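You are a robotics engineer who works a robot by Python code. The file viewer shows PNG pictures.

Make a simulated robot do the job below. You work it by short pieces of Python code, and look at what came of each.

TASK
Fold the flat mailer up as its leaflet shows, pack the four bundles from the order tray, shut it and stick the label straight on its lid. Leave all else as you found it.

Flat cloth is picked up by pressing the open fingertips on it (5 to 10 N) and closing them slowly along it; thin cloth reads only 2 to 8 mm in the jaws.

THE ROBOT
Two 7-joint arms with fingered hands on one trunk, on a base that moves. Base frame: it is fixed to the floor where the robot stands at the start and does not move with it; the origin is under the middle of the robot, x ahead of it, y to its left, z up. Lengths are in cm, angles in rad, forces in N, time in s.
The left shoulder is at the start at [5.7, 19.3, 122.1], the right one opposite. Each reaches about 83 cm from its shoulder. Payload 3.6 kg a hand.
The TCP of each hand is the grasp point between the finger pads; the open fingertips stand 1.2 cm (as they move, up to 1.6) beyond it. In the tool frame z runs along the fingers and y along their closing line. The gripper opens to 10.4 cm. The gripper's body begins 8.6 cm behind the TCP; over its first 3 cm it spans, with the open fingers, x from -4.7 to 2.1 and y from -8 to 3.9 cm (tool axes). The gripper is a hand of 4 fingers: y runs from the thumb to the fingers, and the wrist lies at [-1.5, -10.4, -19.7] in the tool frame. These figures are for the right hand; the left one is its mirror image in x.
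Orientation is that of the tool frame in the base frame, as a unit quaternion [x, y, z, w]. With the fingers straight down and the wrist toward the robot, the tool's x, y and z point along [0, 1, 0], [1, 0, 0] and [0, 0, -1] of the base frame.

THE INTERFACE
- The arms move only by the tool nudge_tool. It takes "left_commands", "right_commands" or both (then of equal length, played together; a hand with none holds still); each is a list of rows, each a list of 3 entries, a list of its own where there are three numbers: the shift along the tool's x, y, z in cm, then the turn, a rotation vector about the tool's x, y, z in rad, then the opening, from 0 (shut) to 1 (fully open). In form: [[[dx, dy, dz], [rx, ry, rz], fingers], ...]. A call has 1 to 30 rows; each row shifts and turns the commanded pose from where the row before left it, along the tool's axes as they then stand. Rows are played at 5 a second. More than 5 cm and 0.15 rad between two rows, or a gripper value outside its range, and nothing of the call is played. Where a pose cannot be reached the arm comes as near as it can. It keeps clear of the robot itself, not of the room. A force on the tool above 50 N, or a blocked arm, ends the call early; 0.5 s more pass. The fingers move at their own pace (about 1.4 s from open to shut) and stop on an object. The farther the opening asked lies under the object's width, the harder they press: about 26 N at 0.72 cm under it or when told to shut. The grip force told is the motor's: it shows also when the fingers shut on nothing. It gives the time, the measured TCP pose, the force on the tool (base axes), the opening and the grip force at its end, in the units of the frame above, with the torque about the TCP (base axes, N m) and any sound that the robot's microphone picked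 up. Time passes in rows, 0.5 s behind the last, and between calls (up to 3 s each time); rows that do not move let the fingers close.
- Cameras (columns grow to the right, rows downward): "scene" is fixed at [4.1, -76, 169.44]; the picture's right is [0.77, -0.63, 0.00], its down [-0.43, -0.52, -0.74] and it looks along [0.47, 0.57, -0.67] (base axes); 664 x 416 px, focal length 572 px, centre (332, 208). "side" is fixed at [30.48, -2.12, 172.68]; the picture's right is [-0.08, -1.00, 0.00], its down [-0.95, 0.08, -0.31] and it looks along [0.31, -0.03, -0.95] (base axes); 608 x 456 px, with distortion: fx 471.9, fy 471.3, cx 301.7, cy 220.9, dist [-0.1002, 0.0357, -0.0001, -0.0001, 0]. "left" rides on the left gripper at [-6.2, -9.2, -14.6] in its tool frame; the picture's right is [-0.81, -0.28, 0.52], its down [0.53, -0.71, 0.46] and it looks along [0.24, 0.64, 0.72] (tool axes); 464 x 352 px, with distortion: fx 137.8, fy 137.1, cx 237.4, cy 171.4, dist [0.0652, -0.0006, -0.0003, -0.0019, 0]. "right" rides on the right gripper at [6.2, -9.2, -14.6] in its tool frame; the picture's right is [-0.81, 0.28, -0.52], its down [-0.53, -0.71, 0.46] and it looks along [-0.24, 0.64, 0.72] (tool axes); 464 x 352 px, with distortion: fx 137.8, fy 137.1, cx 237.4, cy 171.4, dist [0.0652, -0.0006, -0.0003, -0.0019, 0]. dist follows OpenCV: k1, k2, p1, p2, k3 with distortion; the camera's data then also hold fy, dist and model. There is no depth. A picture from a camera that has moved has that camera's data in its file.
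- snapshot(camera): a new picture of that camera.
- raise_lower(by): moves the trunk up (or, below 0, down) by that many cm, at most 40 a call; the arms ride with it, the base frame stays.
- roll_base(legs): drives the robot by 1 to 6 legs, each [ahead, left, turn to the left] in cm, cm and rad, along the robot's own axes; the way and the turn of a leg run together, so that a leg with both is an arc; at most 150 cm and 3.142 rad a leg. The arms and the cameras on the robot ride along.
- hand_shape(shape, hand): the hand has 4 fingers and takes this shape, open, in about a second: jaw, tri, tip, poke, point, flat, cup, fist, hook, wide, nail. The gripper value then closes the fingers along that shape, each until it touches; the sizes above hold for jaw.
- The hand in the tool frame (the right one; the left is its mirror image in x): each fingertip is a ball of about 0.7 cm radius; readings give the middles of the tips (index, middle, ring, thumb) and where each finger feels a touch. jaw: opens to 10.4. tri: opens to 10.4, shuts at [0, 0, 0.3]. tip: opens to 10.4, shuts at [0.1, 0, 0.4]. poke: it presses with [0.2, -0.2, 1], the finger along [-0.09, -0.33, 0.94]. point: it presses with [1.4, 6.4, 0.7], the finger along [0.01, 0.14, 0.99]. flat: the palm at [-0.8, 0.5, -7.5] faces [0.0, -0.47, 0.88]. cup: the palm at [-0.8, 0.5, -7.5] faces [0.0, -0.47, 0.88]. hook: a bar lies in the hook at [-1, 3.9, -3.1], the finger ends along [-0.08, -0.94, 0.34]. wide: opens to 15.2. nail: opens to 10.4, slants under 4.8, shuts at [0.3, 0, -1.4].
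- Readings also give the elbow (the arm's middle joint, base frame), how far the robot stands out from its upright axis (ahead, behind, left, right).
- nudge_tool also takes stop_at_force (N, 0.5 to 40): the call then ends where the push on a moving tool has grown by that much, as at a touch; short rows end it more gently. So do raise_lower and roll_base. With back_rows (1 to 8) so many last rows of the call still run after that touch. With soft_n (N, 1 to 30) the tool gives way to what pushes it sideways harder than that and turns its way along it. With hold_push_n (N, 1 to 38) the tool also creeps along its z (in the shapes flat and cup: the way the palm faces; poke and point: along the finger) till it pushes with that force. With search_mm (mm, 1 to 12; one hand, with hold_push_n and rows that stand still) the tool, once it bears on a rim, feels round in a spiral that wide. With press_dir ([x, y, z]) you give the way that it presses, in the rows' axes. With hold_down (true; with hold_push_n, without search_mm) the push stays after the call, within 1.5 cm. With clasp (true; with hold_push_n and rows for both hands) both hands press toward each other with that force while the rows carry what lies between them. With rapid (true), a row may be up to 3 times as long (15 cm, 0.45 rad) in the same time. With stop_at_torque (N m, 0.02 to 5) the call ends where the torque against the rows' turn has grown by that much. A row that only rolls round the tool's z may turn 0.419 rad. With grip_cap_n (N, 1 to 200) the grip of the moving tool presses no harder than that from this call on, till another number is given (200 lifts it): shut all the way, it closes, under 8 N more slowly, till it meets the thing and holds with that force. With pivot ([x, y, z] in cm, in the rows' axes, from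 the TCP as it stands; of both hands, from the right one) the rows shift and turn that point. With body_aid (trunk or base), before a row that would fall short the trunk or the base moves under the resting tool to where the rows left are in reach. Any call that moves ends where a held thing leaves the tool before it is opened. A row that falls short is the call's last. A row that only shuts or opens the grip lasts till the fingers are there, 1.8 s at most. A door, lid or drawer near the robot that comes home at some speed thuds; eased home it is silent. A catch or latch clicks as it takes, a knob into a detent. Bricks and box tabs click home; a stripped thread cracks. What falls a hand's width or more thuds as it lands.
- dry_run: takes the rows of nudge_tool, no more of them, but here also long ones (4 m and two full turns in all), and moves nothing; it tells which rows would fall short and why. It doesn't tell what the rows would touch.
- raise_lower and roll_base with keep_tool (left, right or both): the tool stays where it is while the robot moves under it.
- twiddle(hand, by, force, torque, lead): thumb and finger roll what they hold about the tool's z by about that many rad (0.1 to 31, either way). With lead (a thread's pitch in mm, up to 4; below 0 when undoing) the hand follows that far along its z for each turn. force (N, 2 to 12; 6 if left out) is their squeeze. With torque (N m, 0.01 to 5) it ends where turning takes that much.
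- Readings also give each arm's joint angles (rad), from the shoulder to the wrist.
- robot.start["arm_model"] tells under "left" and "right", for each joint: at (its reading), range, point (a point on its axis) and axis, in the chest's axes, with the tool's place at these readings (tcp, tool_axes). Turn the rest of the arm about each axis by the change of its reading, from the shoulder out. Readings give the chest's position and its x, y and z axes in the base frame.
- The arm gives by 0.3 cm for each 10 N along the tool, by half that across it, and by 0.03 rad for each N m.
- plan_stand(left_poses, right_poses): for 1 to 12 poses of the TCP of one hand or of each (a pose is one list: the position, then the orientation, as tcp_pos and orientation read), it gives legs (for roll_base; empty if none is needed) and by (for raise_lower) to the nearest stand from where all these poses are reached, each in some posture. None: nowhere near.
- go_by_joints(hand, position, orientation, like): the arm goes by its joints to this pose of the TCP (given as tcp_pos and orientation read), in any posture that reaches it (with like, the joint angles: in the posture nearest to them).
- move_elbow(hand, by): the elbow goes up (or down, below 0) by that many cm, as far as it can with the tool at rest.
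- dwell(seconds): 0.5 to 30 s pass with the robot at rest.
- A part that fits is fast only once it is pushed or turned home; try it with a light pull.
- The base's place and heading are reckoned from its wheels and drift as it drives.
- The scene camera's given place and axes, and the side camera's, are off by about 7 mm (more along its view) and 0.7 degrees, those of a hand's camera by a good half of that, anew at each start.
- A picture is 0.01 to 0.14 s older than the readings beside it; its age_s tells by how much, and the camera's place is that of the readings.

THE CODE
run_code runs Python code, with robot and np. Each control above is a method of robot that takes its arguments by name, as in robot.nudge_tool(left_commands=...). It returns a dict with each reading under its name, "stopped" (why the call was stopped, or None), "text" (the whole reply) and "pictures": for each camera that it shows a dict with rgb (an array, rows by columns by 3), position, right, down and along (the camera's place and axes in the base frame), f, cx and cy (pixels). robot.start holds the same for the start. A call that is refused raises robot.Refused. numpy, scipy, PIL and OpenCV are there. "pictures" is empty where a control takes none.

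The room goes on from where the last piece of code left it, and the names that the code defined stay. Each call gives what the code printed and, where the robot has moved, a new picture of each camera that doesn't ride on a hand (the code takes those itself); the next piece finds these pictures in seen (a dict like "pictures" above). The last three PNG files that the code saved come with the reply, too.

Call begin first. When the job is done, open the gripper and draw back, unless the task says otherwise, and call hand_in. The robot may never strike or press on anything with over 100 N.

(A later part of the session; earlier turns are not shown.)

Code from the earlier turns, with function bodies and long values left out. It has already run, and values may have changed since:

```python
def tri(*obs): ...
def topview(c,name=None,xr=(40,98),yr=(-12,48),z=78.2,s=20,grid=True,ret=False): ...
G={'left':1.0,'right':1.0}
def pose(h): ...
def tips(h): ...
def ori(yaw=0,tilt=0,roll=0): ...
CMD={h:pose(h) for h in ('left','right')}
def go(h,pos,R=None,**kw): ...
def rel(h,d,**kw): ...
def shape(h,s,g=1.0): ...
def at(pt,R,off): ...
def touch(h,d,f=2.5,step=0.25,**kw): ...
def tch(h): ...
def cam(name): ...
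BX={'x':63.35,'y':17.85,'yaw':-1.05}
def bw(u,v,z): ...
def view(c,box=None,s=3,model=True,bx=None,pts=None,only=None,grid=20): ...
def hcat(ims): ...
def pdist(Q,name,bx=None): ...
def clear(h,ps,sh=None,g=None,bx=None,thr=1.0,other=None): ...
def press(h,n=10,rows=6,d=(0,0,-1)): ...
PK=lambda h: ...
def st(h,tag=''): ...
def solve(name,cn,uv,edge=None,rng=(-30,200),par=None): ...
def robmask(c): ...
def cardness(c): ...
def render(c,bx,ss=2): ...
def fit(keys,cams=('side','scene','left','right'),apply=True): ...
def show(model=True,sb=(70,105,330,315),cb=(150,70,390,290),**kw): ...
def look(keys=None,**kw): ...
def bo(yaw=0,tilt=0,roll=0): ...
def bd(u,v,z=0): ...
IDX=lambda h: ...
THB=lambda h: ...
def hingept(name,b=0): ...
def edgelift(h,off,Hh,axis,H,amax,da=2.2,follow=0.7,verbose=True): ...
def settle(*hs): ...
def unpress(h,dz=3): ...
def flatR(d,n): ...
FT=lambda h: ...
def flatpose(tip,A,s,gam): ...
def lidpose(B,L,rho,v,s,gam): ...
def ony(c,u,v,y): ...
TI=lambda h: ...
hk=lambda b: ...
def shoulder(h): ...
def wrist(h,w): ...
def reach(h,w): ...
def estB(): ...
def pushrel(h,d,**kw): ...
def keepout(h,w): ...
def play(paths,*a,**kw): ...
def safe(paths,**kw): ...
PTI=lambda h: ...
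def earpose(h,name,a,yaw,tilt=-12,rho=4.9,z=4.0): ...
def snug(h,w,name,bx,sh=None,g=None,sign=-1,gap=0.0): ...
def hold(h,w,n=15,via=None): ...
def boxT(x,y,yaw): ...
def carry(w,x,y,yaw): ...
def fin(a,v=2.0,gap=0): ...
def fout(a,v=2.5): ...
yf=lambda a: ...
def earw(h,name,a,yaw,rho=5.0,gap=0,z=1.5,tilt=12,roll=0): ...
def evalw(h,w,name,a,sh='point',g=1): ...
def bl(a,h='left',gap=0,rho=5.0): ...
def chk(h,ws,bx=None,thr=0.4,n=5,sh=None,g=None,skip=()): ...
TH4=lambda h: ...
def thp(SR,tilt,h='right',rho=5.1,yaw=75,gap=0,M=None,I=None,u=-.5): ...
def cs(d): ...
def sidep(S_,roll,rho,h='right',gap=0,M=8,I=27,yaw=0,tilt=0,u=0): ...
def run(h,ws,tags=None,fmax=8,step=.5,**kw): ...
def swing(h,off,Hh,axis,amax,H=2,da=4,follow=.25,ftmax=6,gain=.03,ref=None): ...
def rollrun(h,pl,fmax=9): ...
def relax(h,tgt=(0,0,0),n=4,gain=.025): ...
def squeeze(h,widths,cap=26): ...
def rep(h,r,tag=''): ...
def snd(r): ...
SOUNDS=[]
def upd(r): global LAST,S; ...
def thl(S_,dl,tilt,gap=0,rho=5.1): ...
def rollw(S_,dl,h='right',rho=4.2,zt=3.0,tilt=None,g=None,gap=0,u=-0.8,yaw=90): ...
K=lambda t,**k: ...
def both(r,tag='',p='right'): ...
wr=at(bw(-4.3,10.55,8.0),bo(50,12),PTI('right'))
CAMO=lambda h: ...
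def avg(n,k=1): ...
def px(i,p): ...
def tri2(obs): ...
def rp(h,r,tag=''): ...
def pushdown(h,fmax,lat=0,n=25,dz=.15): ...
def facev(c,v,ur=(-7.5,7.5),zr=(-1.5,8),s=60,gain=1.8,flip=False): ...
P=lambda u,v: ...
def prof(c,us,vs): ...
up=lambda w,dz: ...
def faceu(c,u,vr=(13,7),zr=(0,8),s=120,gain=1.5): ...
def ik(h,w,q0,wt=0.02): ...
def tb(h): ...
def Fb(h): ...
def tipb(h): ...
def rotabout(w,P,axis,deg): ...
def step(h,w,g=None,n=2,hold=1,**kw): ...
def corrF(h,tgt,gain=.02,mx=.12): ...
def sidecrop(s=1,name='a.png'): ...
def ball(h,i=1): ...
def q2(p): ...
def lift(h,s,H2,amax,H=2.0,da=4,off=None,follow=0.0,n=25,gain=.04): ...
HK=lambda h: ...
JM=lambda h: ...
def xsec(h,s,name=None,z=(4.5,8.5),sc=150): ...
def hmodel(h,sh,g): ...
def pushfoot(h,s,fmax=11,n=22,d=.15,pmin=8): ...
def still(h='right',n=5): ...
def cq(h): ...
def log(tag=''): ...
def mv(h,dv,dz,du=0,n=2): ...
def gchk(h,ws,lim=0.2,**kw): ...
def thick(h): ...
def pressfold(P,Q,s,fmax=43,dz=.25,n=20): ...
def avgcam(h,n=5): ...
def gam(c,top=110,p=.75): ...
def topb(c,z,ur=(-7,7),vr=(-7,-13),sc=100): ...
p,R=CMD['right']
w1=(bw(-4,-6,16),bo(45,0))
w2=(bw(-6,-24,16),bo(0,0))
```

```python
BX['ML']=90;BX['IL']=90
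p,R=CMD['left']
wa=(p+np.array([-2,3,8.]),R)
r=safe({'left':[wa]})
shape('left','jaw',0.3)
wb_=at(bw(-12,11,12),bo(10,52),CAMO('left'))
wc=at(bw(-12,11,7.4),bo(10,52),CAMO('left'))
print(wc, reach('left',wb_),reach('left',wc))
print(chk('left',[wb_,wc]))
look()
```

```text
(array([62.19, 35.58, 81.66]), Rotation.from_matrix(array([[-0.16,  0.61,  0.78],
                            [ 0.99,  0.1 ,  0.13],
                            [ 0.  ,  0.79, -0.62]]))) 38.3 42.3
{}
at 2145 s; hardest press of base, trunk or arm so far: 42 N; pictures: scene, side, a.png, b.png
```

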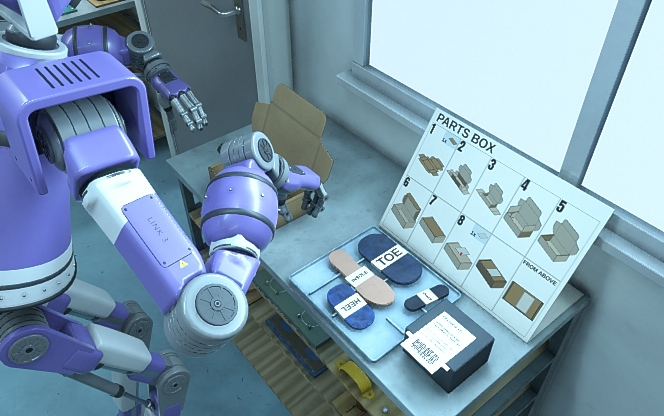

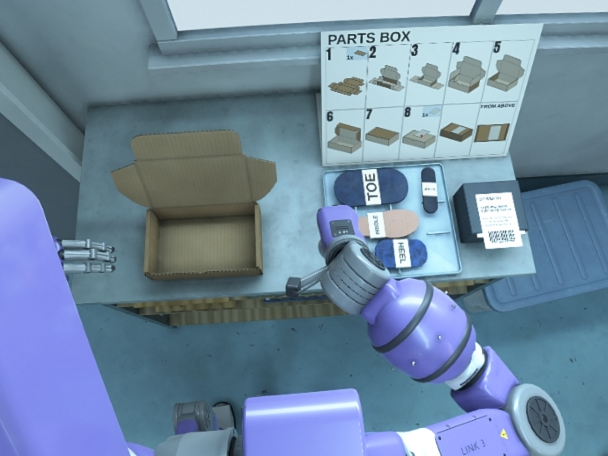

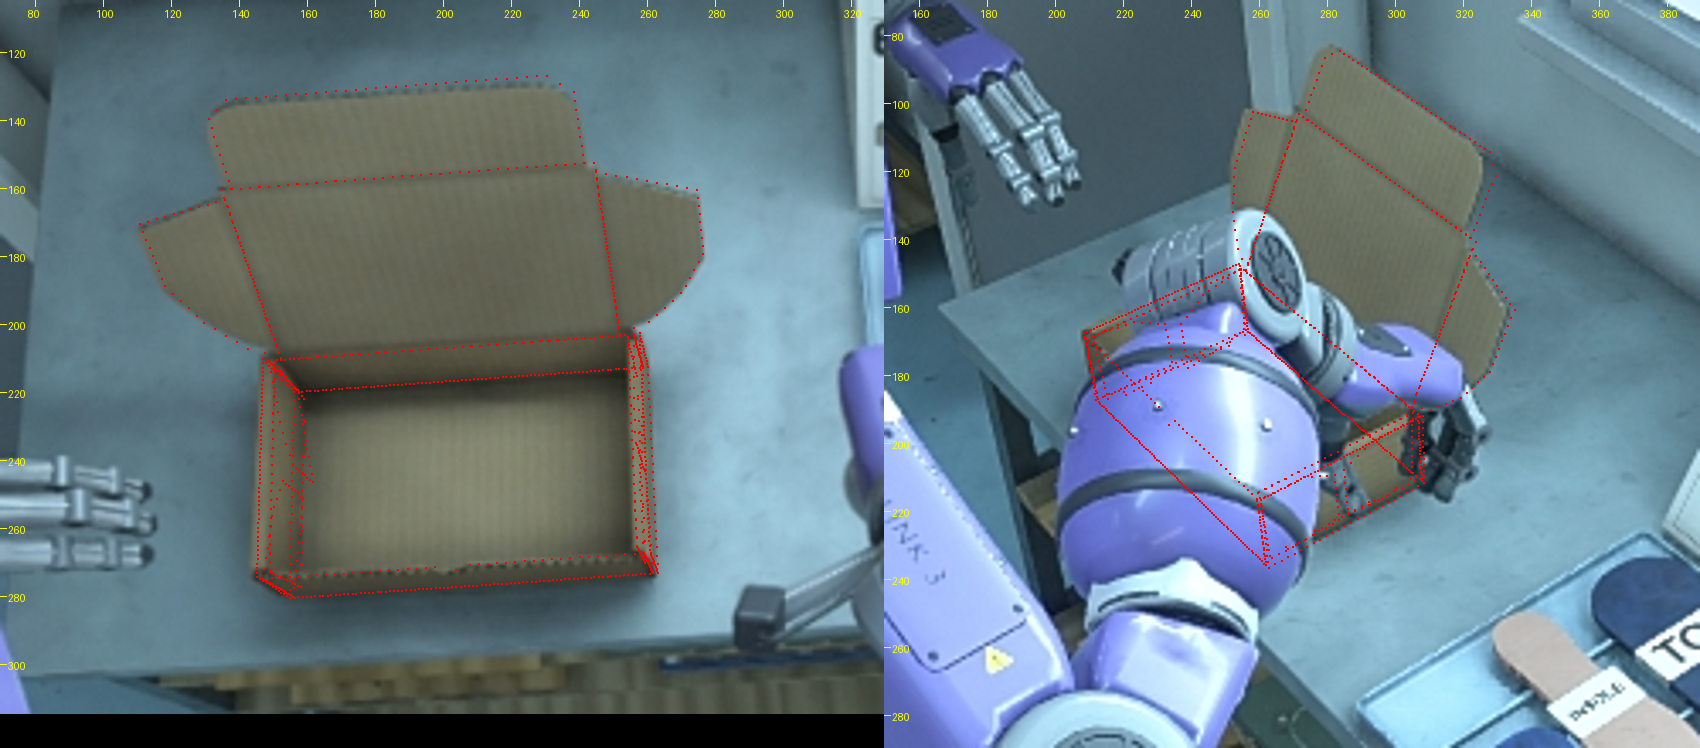

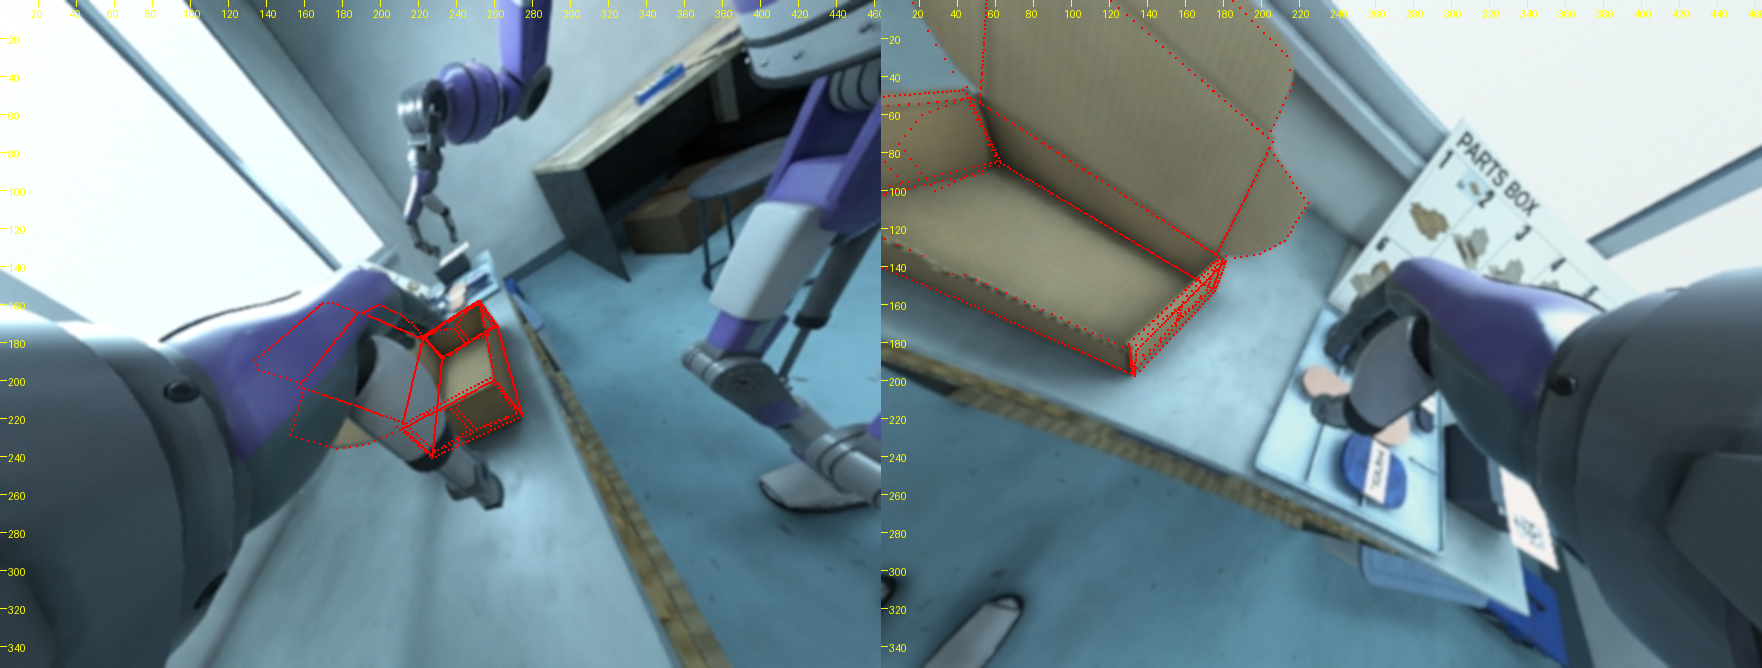

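```python
wb_=at(bw(-12,11,12),bo(10,52),CAMO('left'))
wc=at(bw(-12,11,7.4),bo(10,52),CAMO('left'))
p,R=CMD['left']
wa=(bw(-2,24,18),bo(-35,40))
print(chk('left',[wa,wb_,wc]),[reach('left',w) for w in (wa,wb_,wc)])
r=safe({'left':[wa,wb_,wc]})
xsec('left',1)
```

```text
{} [33.2, 38.3, 42.3]
at 2151 s; hardest press of base, trunk or arm so far: 42 N; pictures: scene, side
```

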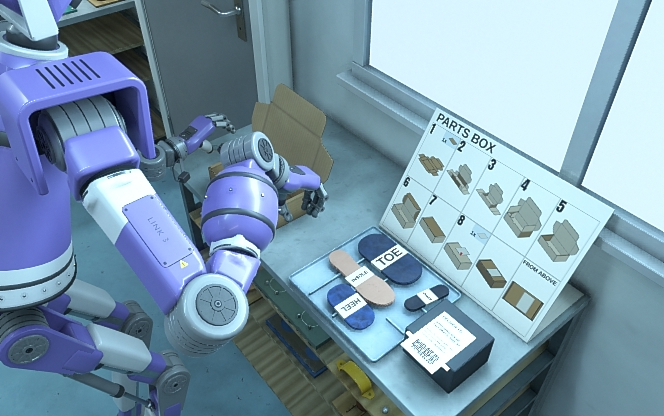

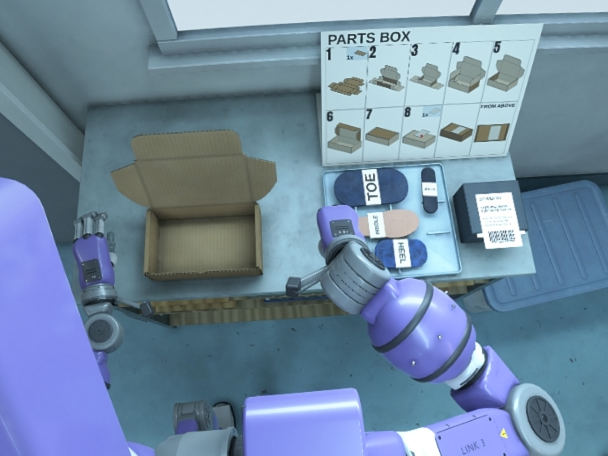

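```python
im=xsec('left',1,name='a.png')
c=avgcam('left',4)
view(gam(c),None,3,model=False).save('b.png')
print(type(im))
```

```text
Traceback (most recent call last):
  File "code223", line 3, in <module>
    view(gam(c),None,3,model=False).save('b.png')
    ^^^^^^^^^^^^^^^^^^^^^^^^^^^^^^^^^^^^
AttributeError: 'numpy.ndarray' object has no attribute 'save'. Did you mean: 'ravel'?
at 2151 s; hardest press of base, trunk or arm so far: 42 N; pictures: none, as the robot has not moved
```

```python
from PIL import Image
def sv(a,name):
    if isinstance(a,np.ndarray): Image.fromarray(a.astype(np.uint8)).save(name)
    else: a.save(name)
im=xsec('left',1)
print(type(im))
if im is not None: sv(im,'a.png')
c=avgcam('left',4)
sv(view(gam(c),None,3,model=False),'b.png')
```

```text
<class 'numpy.ndarray'>
at 2151 s; hardest press of base, trunk or arm so far: 42 N; pictures: a.png, b.png
```

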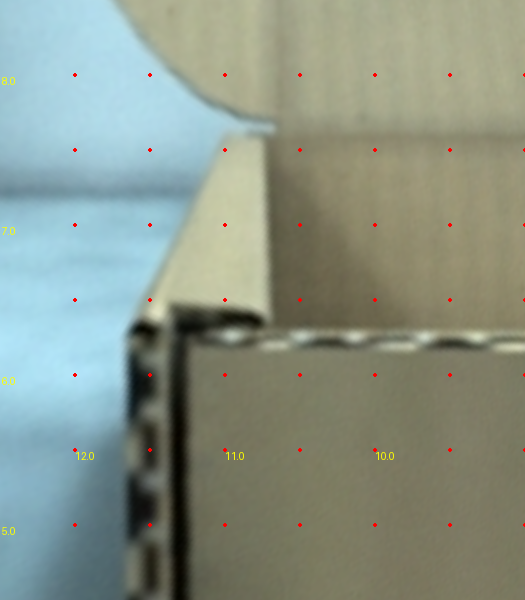

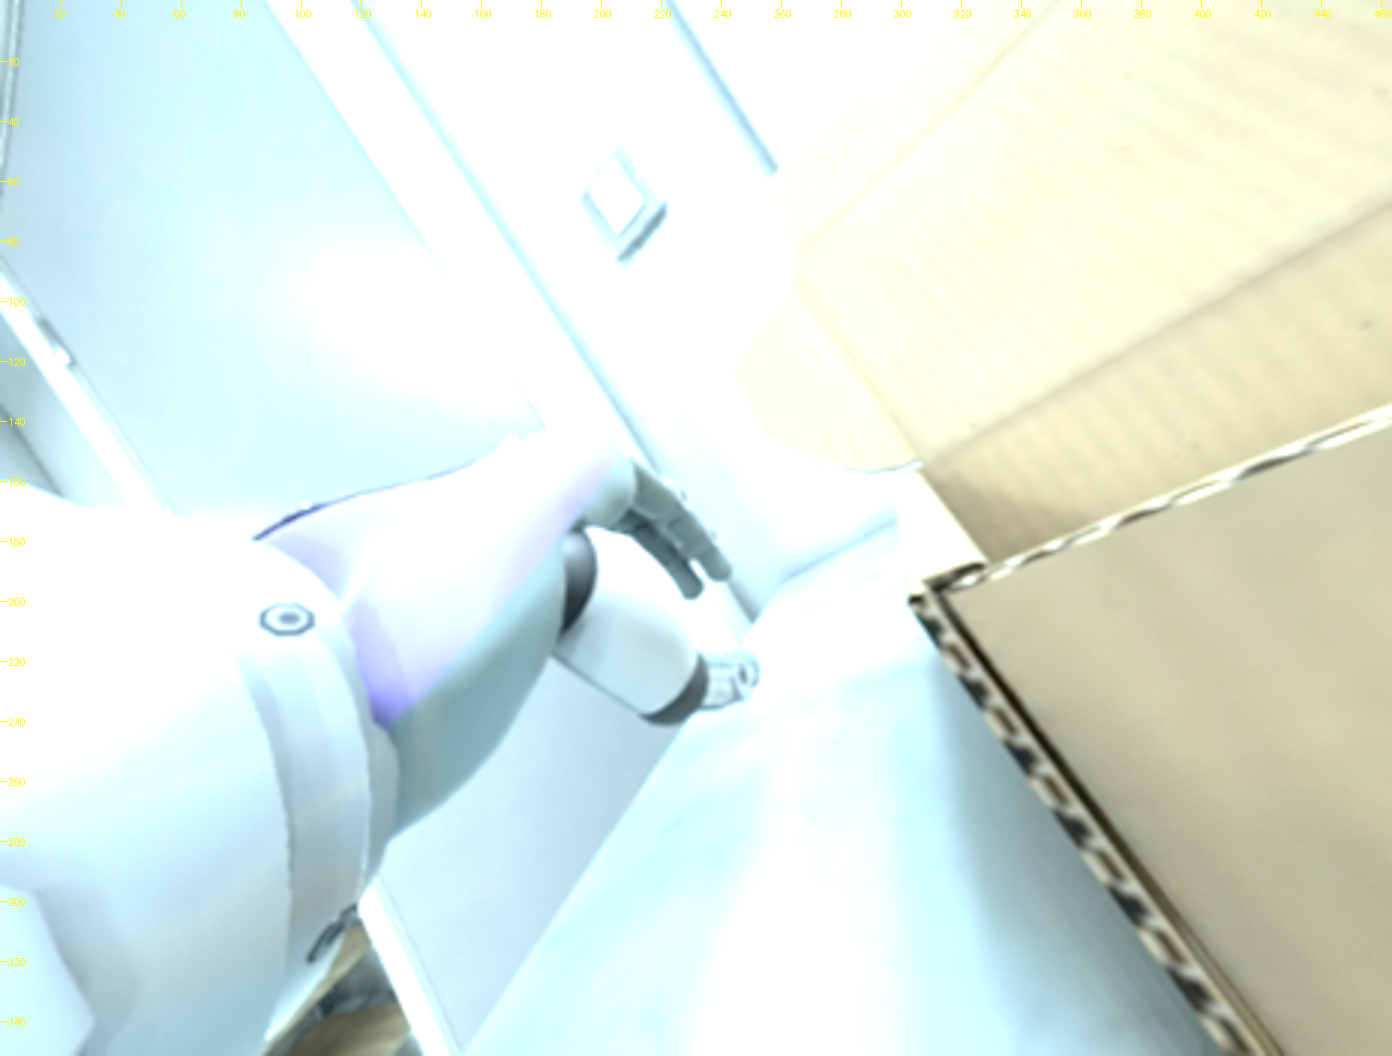

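```python
wl=(np.array([52.,40,96]),ori(-20,25))
print(chk('left',[wb_,wl]),reach('left',wl))
r=safe({'left':[wb_,wl]})
# right hand: camera view on tray
wr=at(np.array([47.,-14,100]),ori(0,5),CAMO('right'))
print(wr,reach('right',wr))
wr=(np.array([56.,-30,100]),ori(0,5))
print(reach('right',wr), wr[0]+wr[1].apply(CAMO('right')))
```

```text
{} 23.4
Traceback (most recent call last):
  File "code225", line 3, in <module>
    r=safe({'left':[wb_,wl]})
  File "code50", line 22, in safe
    if 'every row' not in t: raise RuntimeError(t)
                             ^^^^^^^^^^^^^^^^^^^^^
RuntimeError: left hand would fall short: row 8 (row 8: joint 4 at its end (1 is at the shoulder); short by 2.0 cm and 0.087 rad; the last pose is in reach with the trunk moved by 5.0 cm; with body_aid the robot looks for a place from which the rows are in reach)
left fingertips at the last pose, as now bent (base frame): [[54.0, 38.6, 96.6], [54.5, 40.2, 96.6], [54.9, 41.8, 96.9], [50.2, 40.7, 94.7]]
at 2151 s; hardest press of base, trunk or arm so far: 42 N; pictures: scene, side
```

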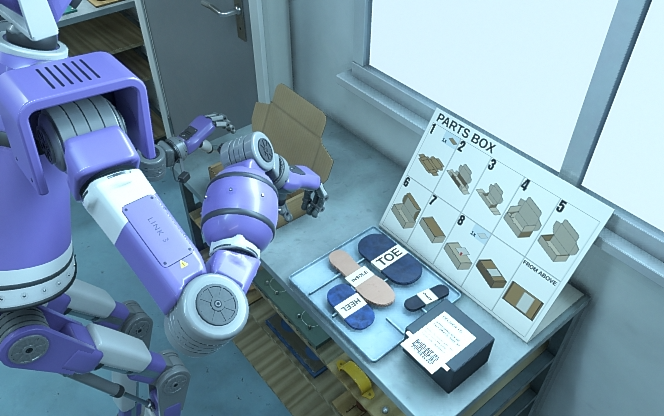

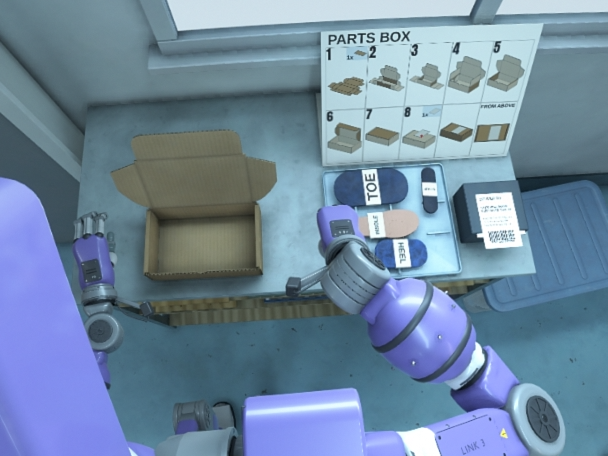

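```python
r=safe({'left':[wb_]})
c1=avgcam('right',4)
wr=(np.array([63.,-33,93]),ori(0,10))
print(reach('right',wr), wr[0]+wr[1].apply(CAMO('right')), wrist('right',wr))
r=safe({'right':[(np.array([58.,-20,93]),ori(0,5)),wr]})
c2=avgcam('right',4)
sv(view(c2,None,3,model=False),'a.png')
cs=cam('side'); cc=cam('scene')
sv(topview(c2,None,xr=(45,78),yr=(-42,-6),z=78.0,s=30,ret=True),'b.png')
```

```text
45.2 [ 51.4  -26.8  105.78] [ 49.34 -34.5  110.59]
at 2154 s; hardest press of base, trunk or arm so far: 42 N; pictures: scene, side, a.png, b.png
```

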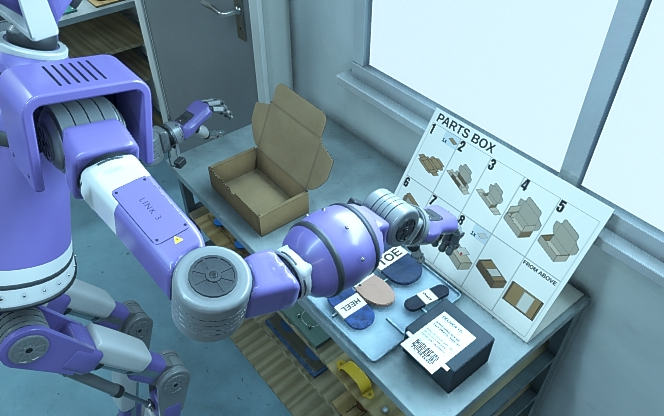

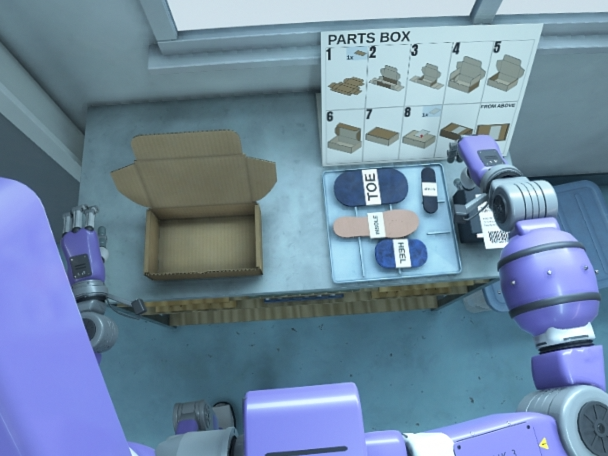

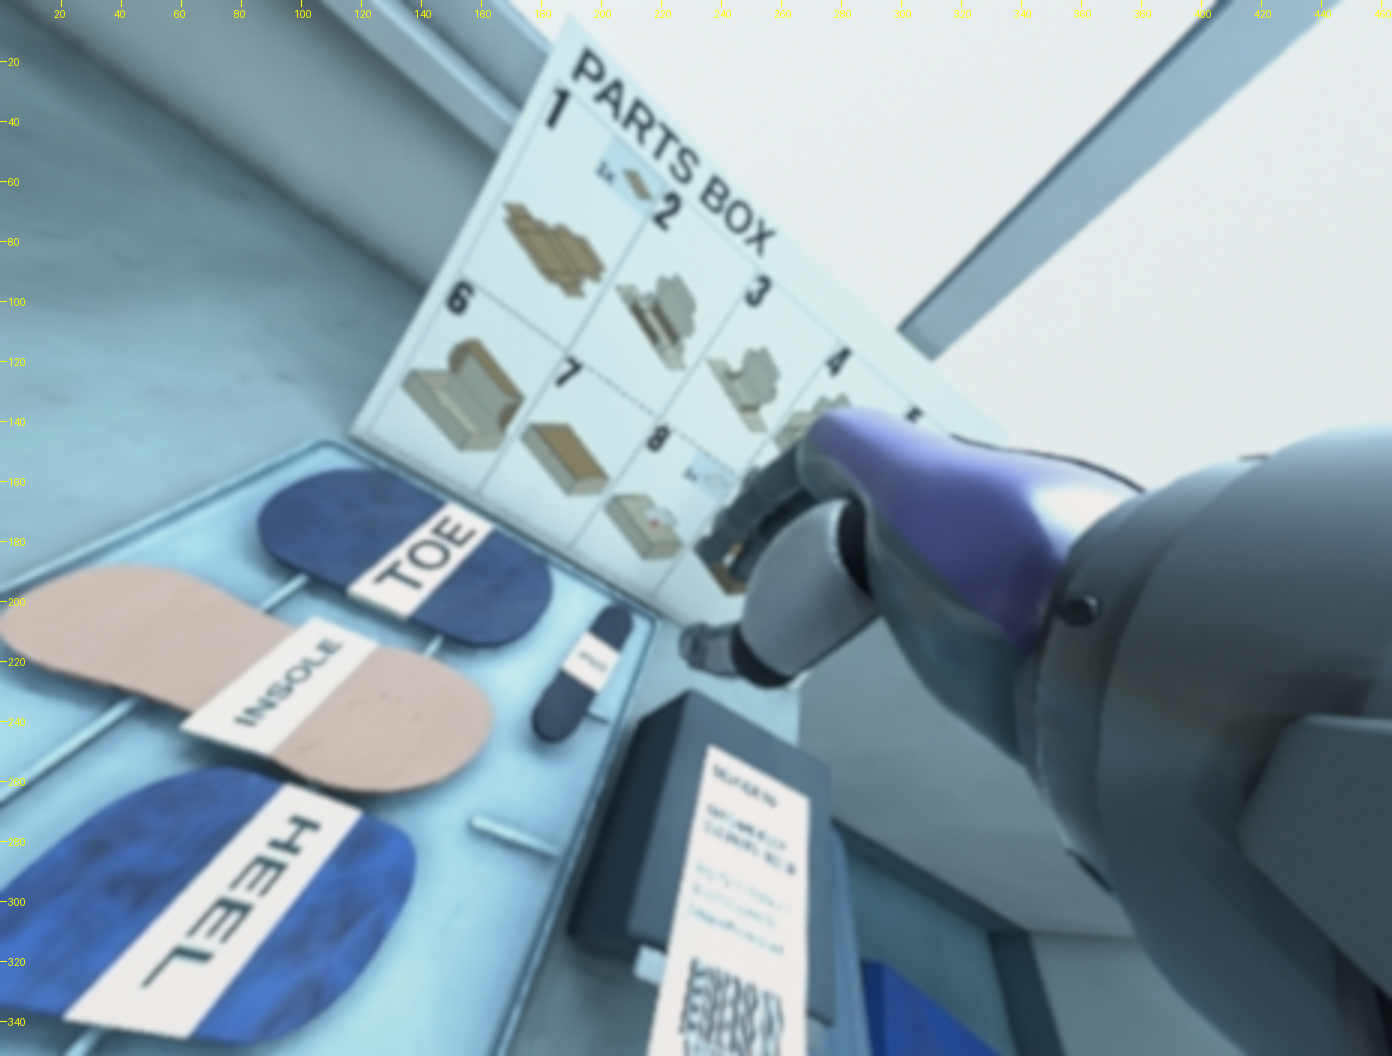

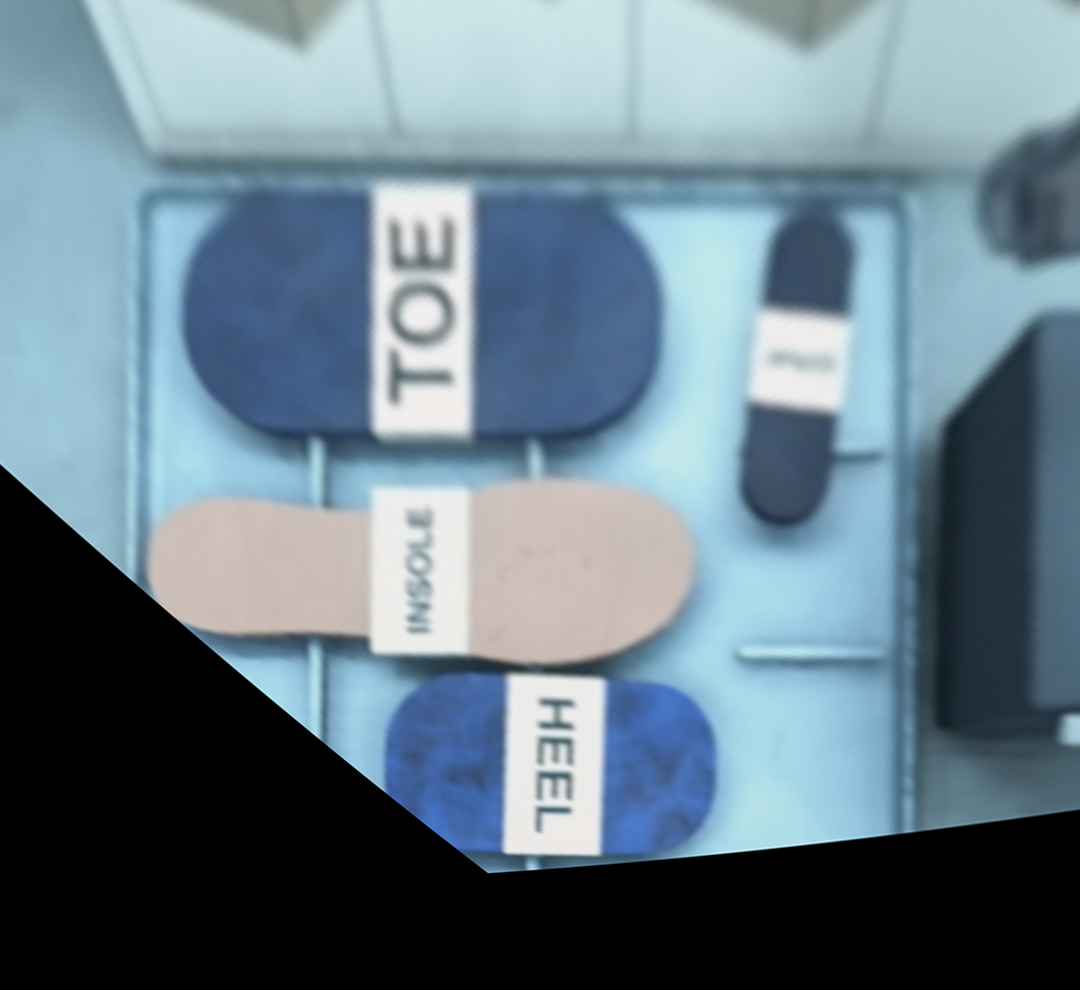

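```python
wr2=at(np.array([45.,-20,90]),ori(0,25),CAMO('right'))
print(wr2[0],reach('right',wr2),wrist('right',wr2))
Q=hmodel('right','jaw',0.28)
print(type(Q), [np.shape(q) for q in Q])
Qw=wr2[0]+wr2[1].apply(Q[0]); print('lowest',(Qw[:,2]-Q[1]).min())
```

```text
[ 59.51 -26.2   80.66] 43.9 [ 41.76 -27.7   94.12]
<class 'tuple'> [(100, 4), (100,)]
Traceback (most recent call last):
  File "code227", line 5, in <module>
    Qw=wr2[0]+wr2[1].apply(Q[0]); print('lowest',(Qw[:,2]-Q[1]).min())
              ~~~~~~~~~~~~^^^^^^
ValueError: Expected input of shape (3,) or (P, 3), got (100, 4).
at 2154 s; hardest press of base, trunk or arm so far: 42 N; pictures: none, as the robot has not moved
```

```python
def hw(h,w,sh,g):
    Q,l=hmodel(h,sh,g); return w[0]+w[1].apply(Q[:,:3]),Q[:,3],l
def lowest(h,w,sh,g):
    P,r,l=hw(h,w,sh,g); i=np.argmin(P[:,2]-r); return round(P[i,2]-r[i],2),l[i],P[i].round(1)
wr2=at(np.array([44.,-18,93]),ori(0,25),CAMO('right'))
print(wr2[0],reach('right',wr2),lowest('right',wr2,'jaw',0.28))
r=safe({'right':[(np.array([58.,-25,93]),ori(0,15)),wr2]})
c3=avgcam('right',4)
cs=cam('side'); cc=cam('scene')
print(tri((cs,321,31),(cc,437,107)),tri((cs,541,23),(cc,613,209)),tri((cs,322,165),(cc,379,226)))
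sv(view(c3,None,3,model=False),'a.png')
sv(view(c1,(260,180,400,320),6,model=False),'b.png')
```

```text
[ 58.51 -24.2   83.66] 40.3 (np.float64(81.8), np.str_('thumb'), array([ 56.6, -24.1,  82.5]))
(array([ 89.14, -10.57, 102.68]), [0.01, 0.01]) (array([ 88.51, -52.16, 102.42]), [0.02, 0.02]) (array([ 74.55, -10.21,  75.91]), [0.16, 0.16])
at 2157 s; hardest press of base, trunk or arm so far: 42 N; pictures: scene, side, a.png, b.png
```

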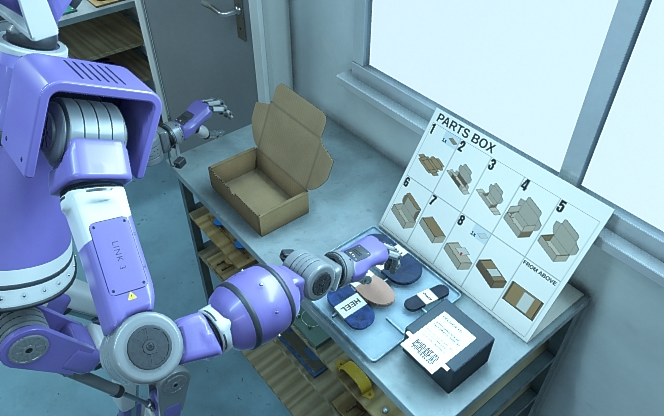

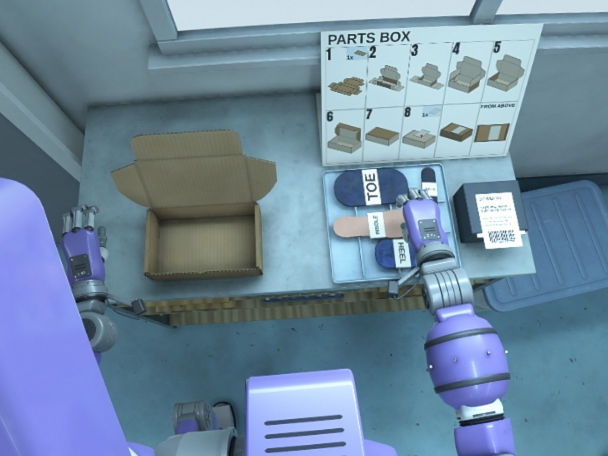

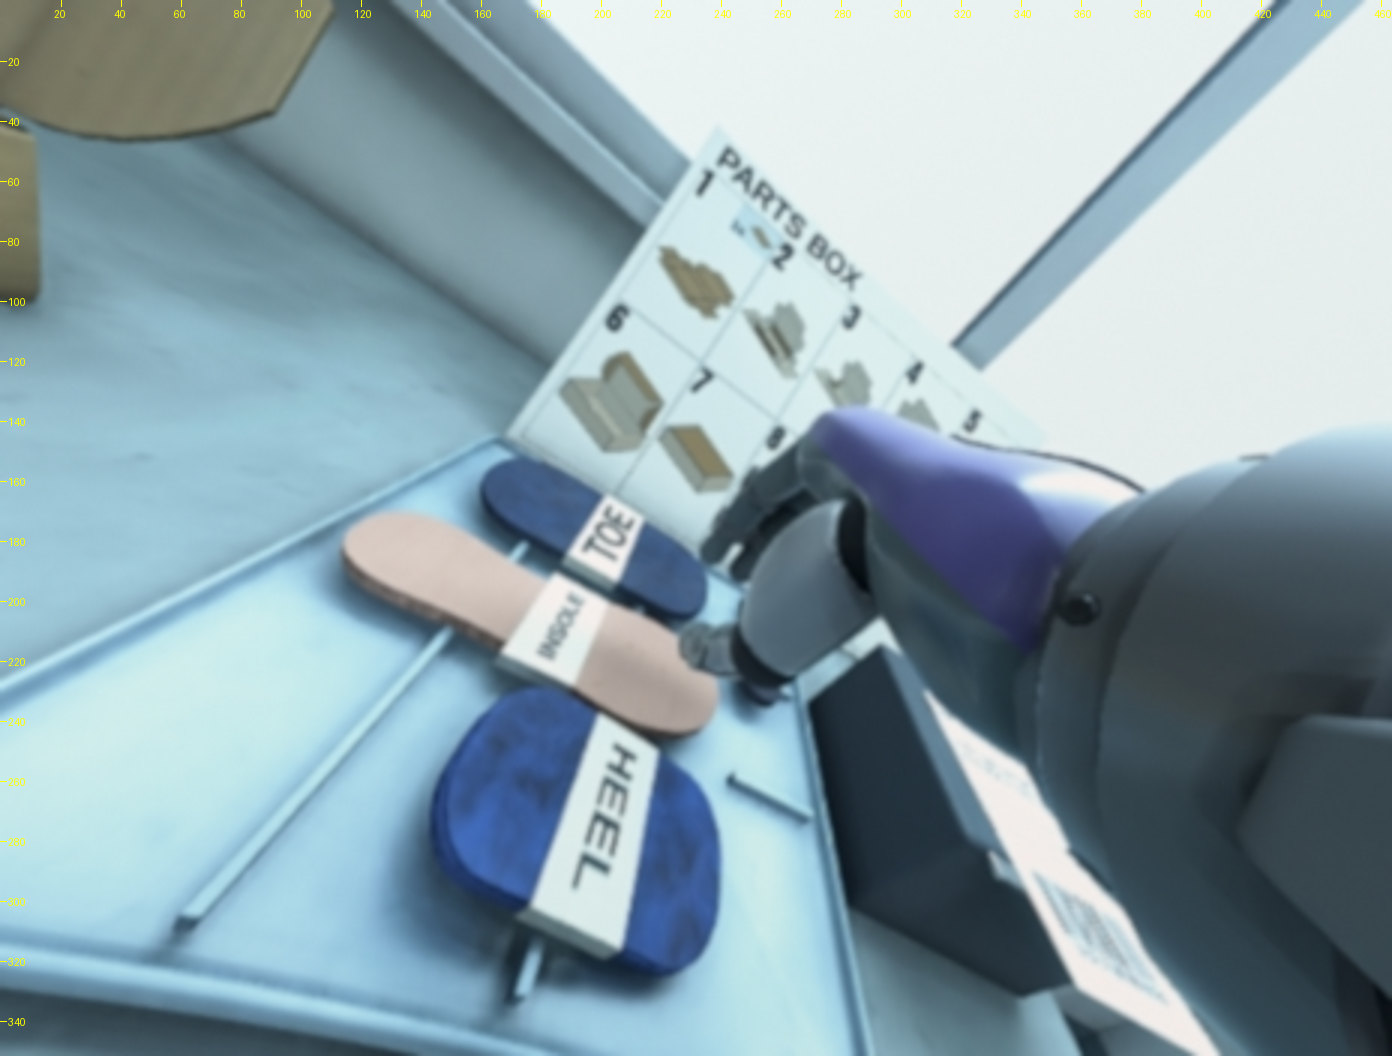

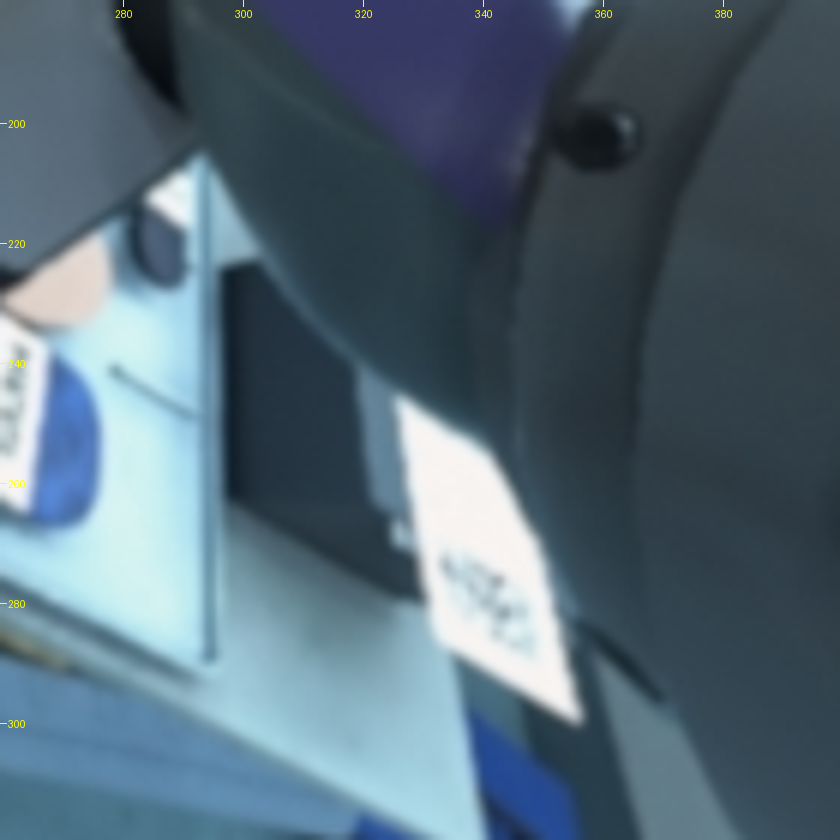

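```python
def t3(a,b): 
    X,e=tri((c2,a[0]/3,a[1]/3),(c3,b[0]/3,b[1]/3)); return X.round(2),e
for n,L in dict(TOE=[((449,502),(608,494)),((496,528),(644,520)),((348,593),(566,556)),((405,615),(616,582))],
  INS=[((316,617),(555,572)),((378,644),(607,596)),((181,728),(500,651)),((266,756),(574,686))],
  HEEL=[((286,783),(597,712)),((362,811),(659,749)),((63,1018),(529,906)),((188,1037),(623,950))],
  rib=[((472,820),(729,778)),((556,852),(808,817))],leaf=[((350,432),(506,433))]).items():
    for a,b in L: print(n,t3(a,b))
ims=[topview(c,None,xr=(46,76),yr=(-39,-8),z=78.0,s=26,ret=True) for c in (c2,c3)]
sv(hcat(ims),'a.png')
sv(topview(cam('side'),None,xr=(46,76),yr=(-39,-8),z=78.0,s=26,ret=True),'b.png')
sv(view(c3,(130,260,250,345),10,model=False),'c.png')
```

```text
TOE (array([ 71.43, -18.64,  78.41]), [0.0, 0.0])
TOE (array([ 71.77, -21.97,  77.91]), [0.04, 0.04])
TOE (array([ 63.47, -18.59,  77.96]), [0.09, 0.09])
TOE (array([ 63.51, -21.66,  78.09]), [0.01, 0.01])
INS (array([ 61.71, -18.54,  78.13]), [0.07, 0.07])
INS (array([ 61.61, -21.58,  78.37]), [0.18, 0.18])
INS (array([ 56.26, -18.45,  78.04]), [0.1, 0.1])
INS (array([ 56.11, -21.65,  78.24]), [0.02, 0.02])
HEEL (array([ 55.52, -22.97,  78.19]), [0.03, 0.03])
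HEEL (array([ 55.4 , -26.18,  77.94]), [0.01, 0.01])
HEEL (array([ 49.6 , -22.85,  78.2 ]), [0.03, 0.03])
HEEL (array([ 49.5 , -26.06,  77.87]), [0.01, 0.01])
rib (array([ 56.47, -30.85,  76.75]), [0.04, 0.04])
rib (array([ 56.37, -35.7 ,  76.94]), [0.01, 0.01])
leaf (array([ 73.73, -10.4 ,  76.98]), [0.12, 0.12])
at 2157 s; hardest press of base, trunk or arm so far: 42 N; pictures: a.png, b.png, c.png
```

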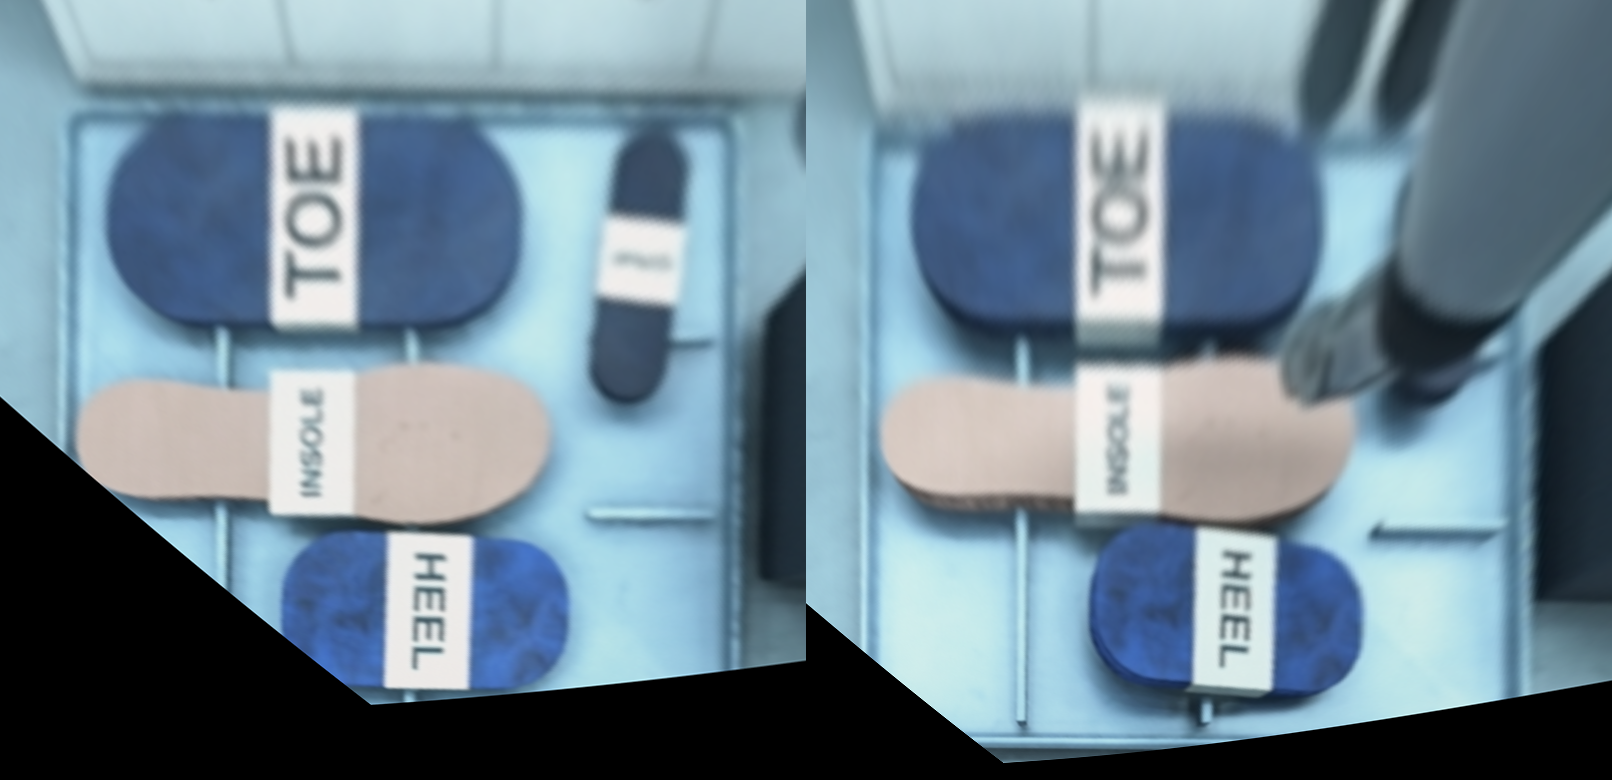

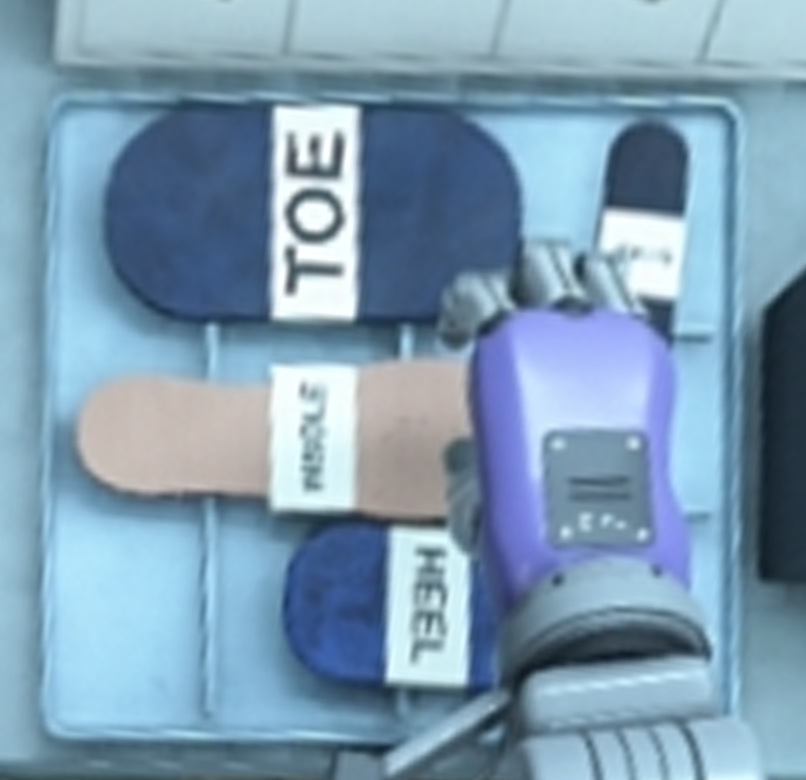

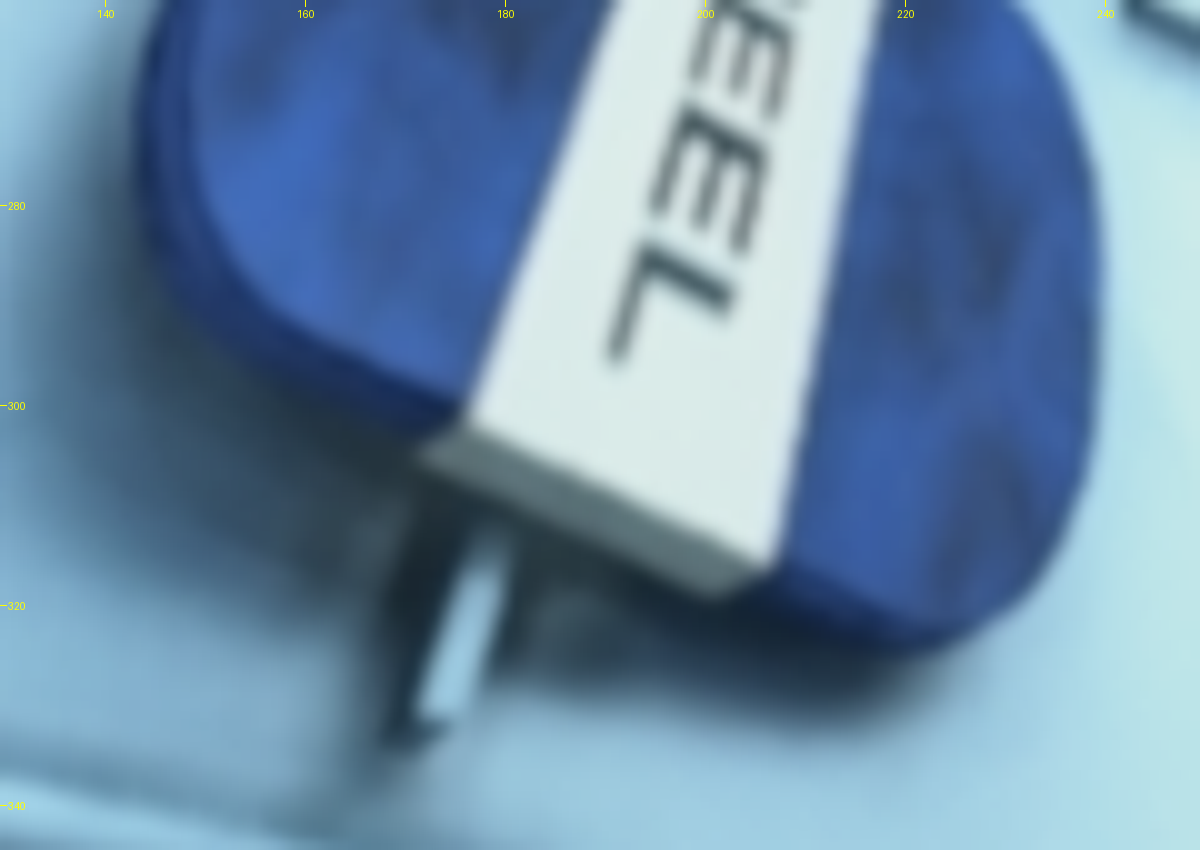

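```python
h='right'
p,R=CMD[h]
R0=ori(0,0)
r=safe({h:[(p+np.array([0,0,3.]),R),(np.array([58.8,-18.3,85]),R0)]})
r=step(h,(np.array([58.8,-18.3,80.2]),R0),g=0.62,n=5,hold=2)
print(np.round(tips(h),2),pose(h)[0])
c=avgcam(h,3)
sv(view(c,(120,90,340,290),5,model=False),'a.png')
print(r['text'][:1500])
```

```text
[[ 62.97 -17.79  80.1 ]
 [ 63.15 -19.53  80.05]
 [ 63.11 -21.13  80.51]
 [ 55.08 -18.39  80.23]] [ 59.14 -18.4   80.52]
time_s: 2160.2
left_tcp_pos: [62.14, 35.69, 86.16]
left_orientation: [0.586, 0.683, 0.33, 0.284]
left_contact_force: [-0.2, -1.3, 0.4]
left_mean force: [-0.18, -0.31, 0.02]
left_torque: [-0.02, -0.02, -0.03]
left_gripper_width: 3.17
left_grasp_force: 0.0
left_shape: jaw
left_fingertips: [[-0.55, 2.32, 0.36], [1.06, 2.19, 0.37], [2.68, 2.34, 0.01], [-0.03, -2.26, 0.34]]
left_joint angles: [0.113, 0.361, -0.374, 1.97, -1.33, -0.625, 1.553]
left_elbow: [14.1, 46.46, 93.14]
right_tcp_pos: [59.14, -18.4, 80.52]
right_orientation: [0.706, 0.708, -0.003, -0.001]
right_contact_force: [-0.1, -0.8, 0.3]
right_mean force: [0.31, -0.51, 0.31]
right_torque: [-0.01, 0.03, 0.0]
right_gripper_width: 6.21
right_grasp_force: 0.0
right_shape: jaw
right_fingertips: [[0.6, 3.83, 0.4], [-1.14, 4.01, 0.45], [-2.74, 3.96, 0.0], [0.02, -4.06, 0.31]]
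right_joint angles: [0.286, 0.862, -0.086, 1.869, 0.639, -0.977, 0.332]
right_elbow: [20.42, -25.93, 101.74]
right joints allow a turn about the tool's z of: [3.84, -3.142]
trunk travel left (down, up): [-45.3, 8.3]
robot x, y, heading: [14.21, 17.1, -0.004]
stands out: [51.8, 26.0, 36.1, 50.2]
chest position: [18.11, 16.96, 123.21]
chest axes: [[0.9211, -0.0026, -0.3894], [0.0028, 1.0, 0.0], [0.3894, -0.0011, 0.9211]]
hardest press of base, trunk or arm so far: 42 N
at 2160 s; hardest press of base, trunk or arm so far: 42 N; pictures: scene, side, a.png
```

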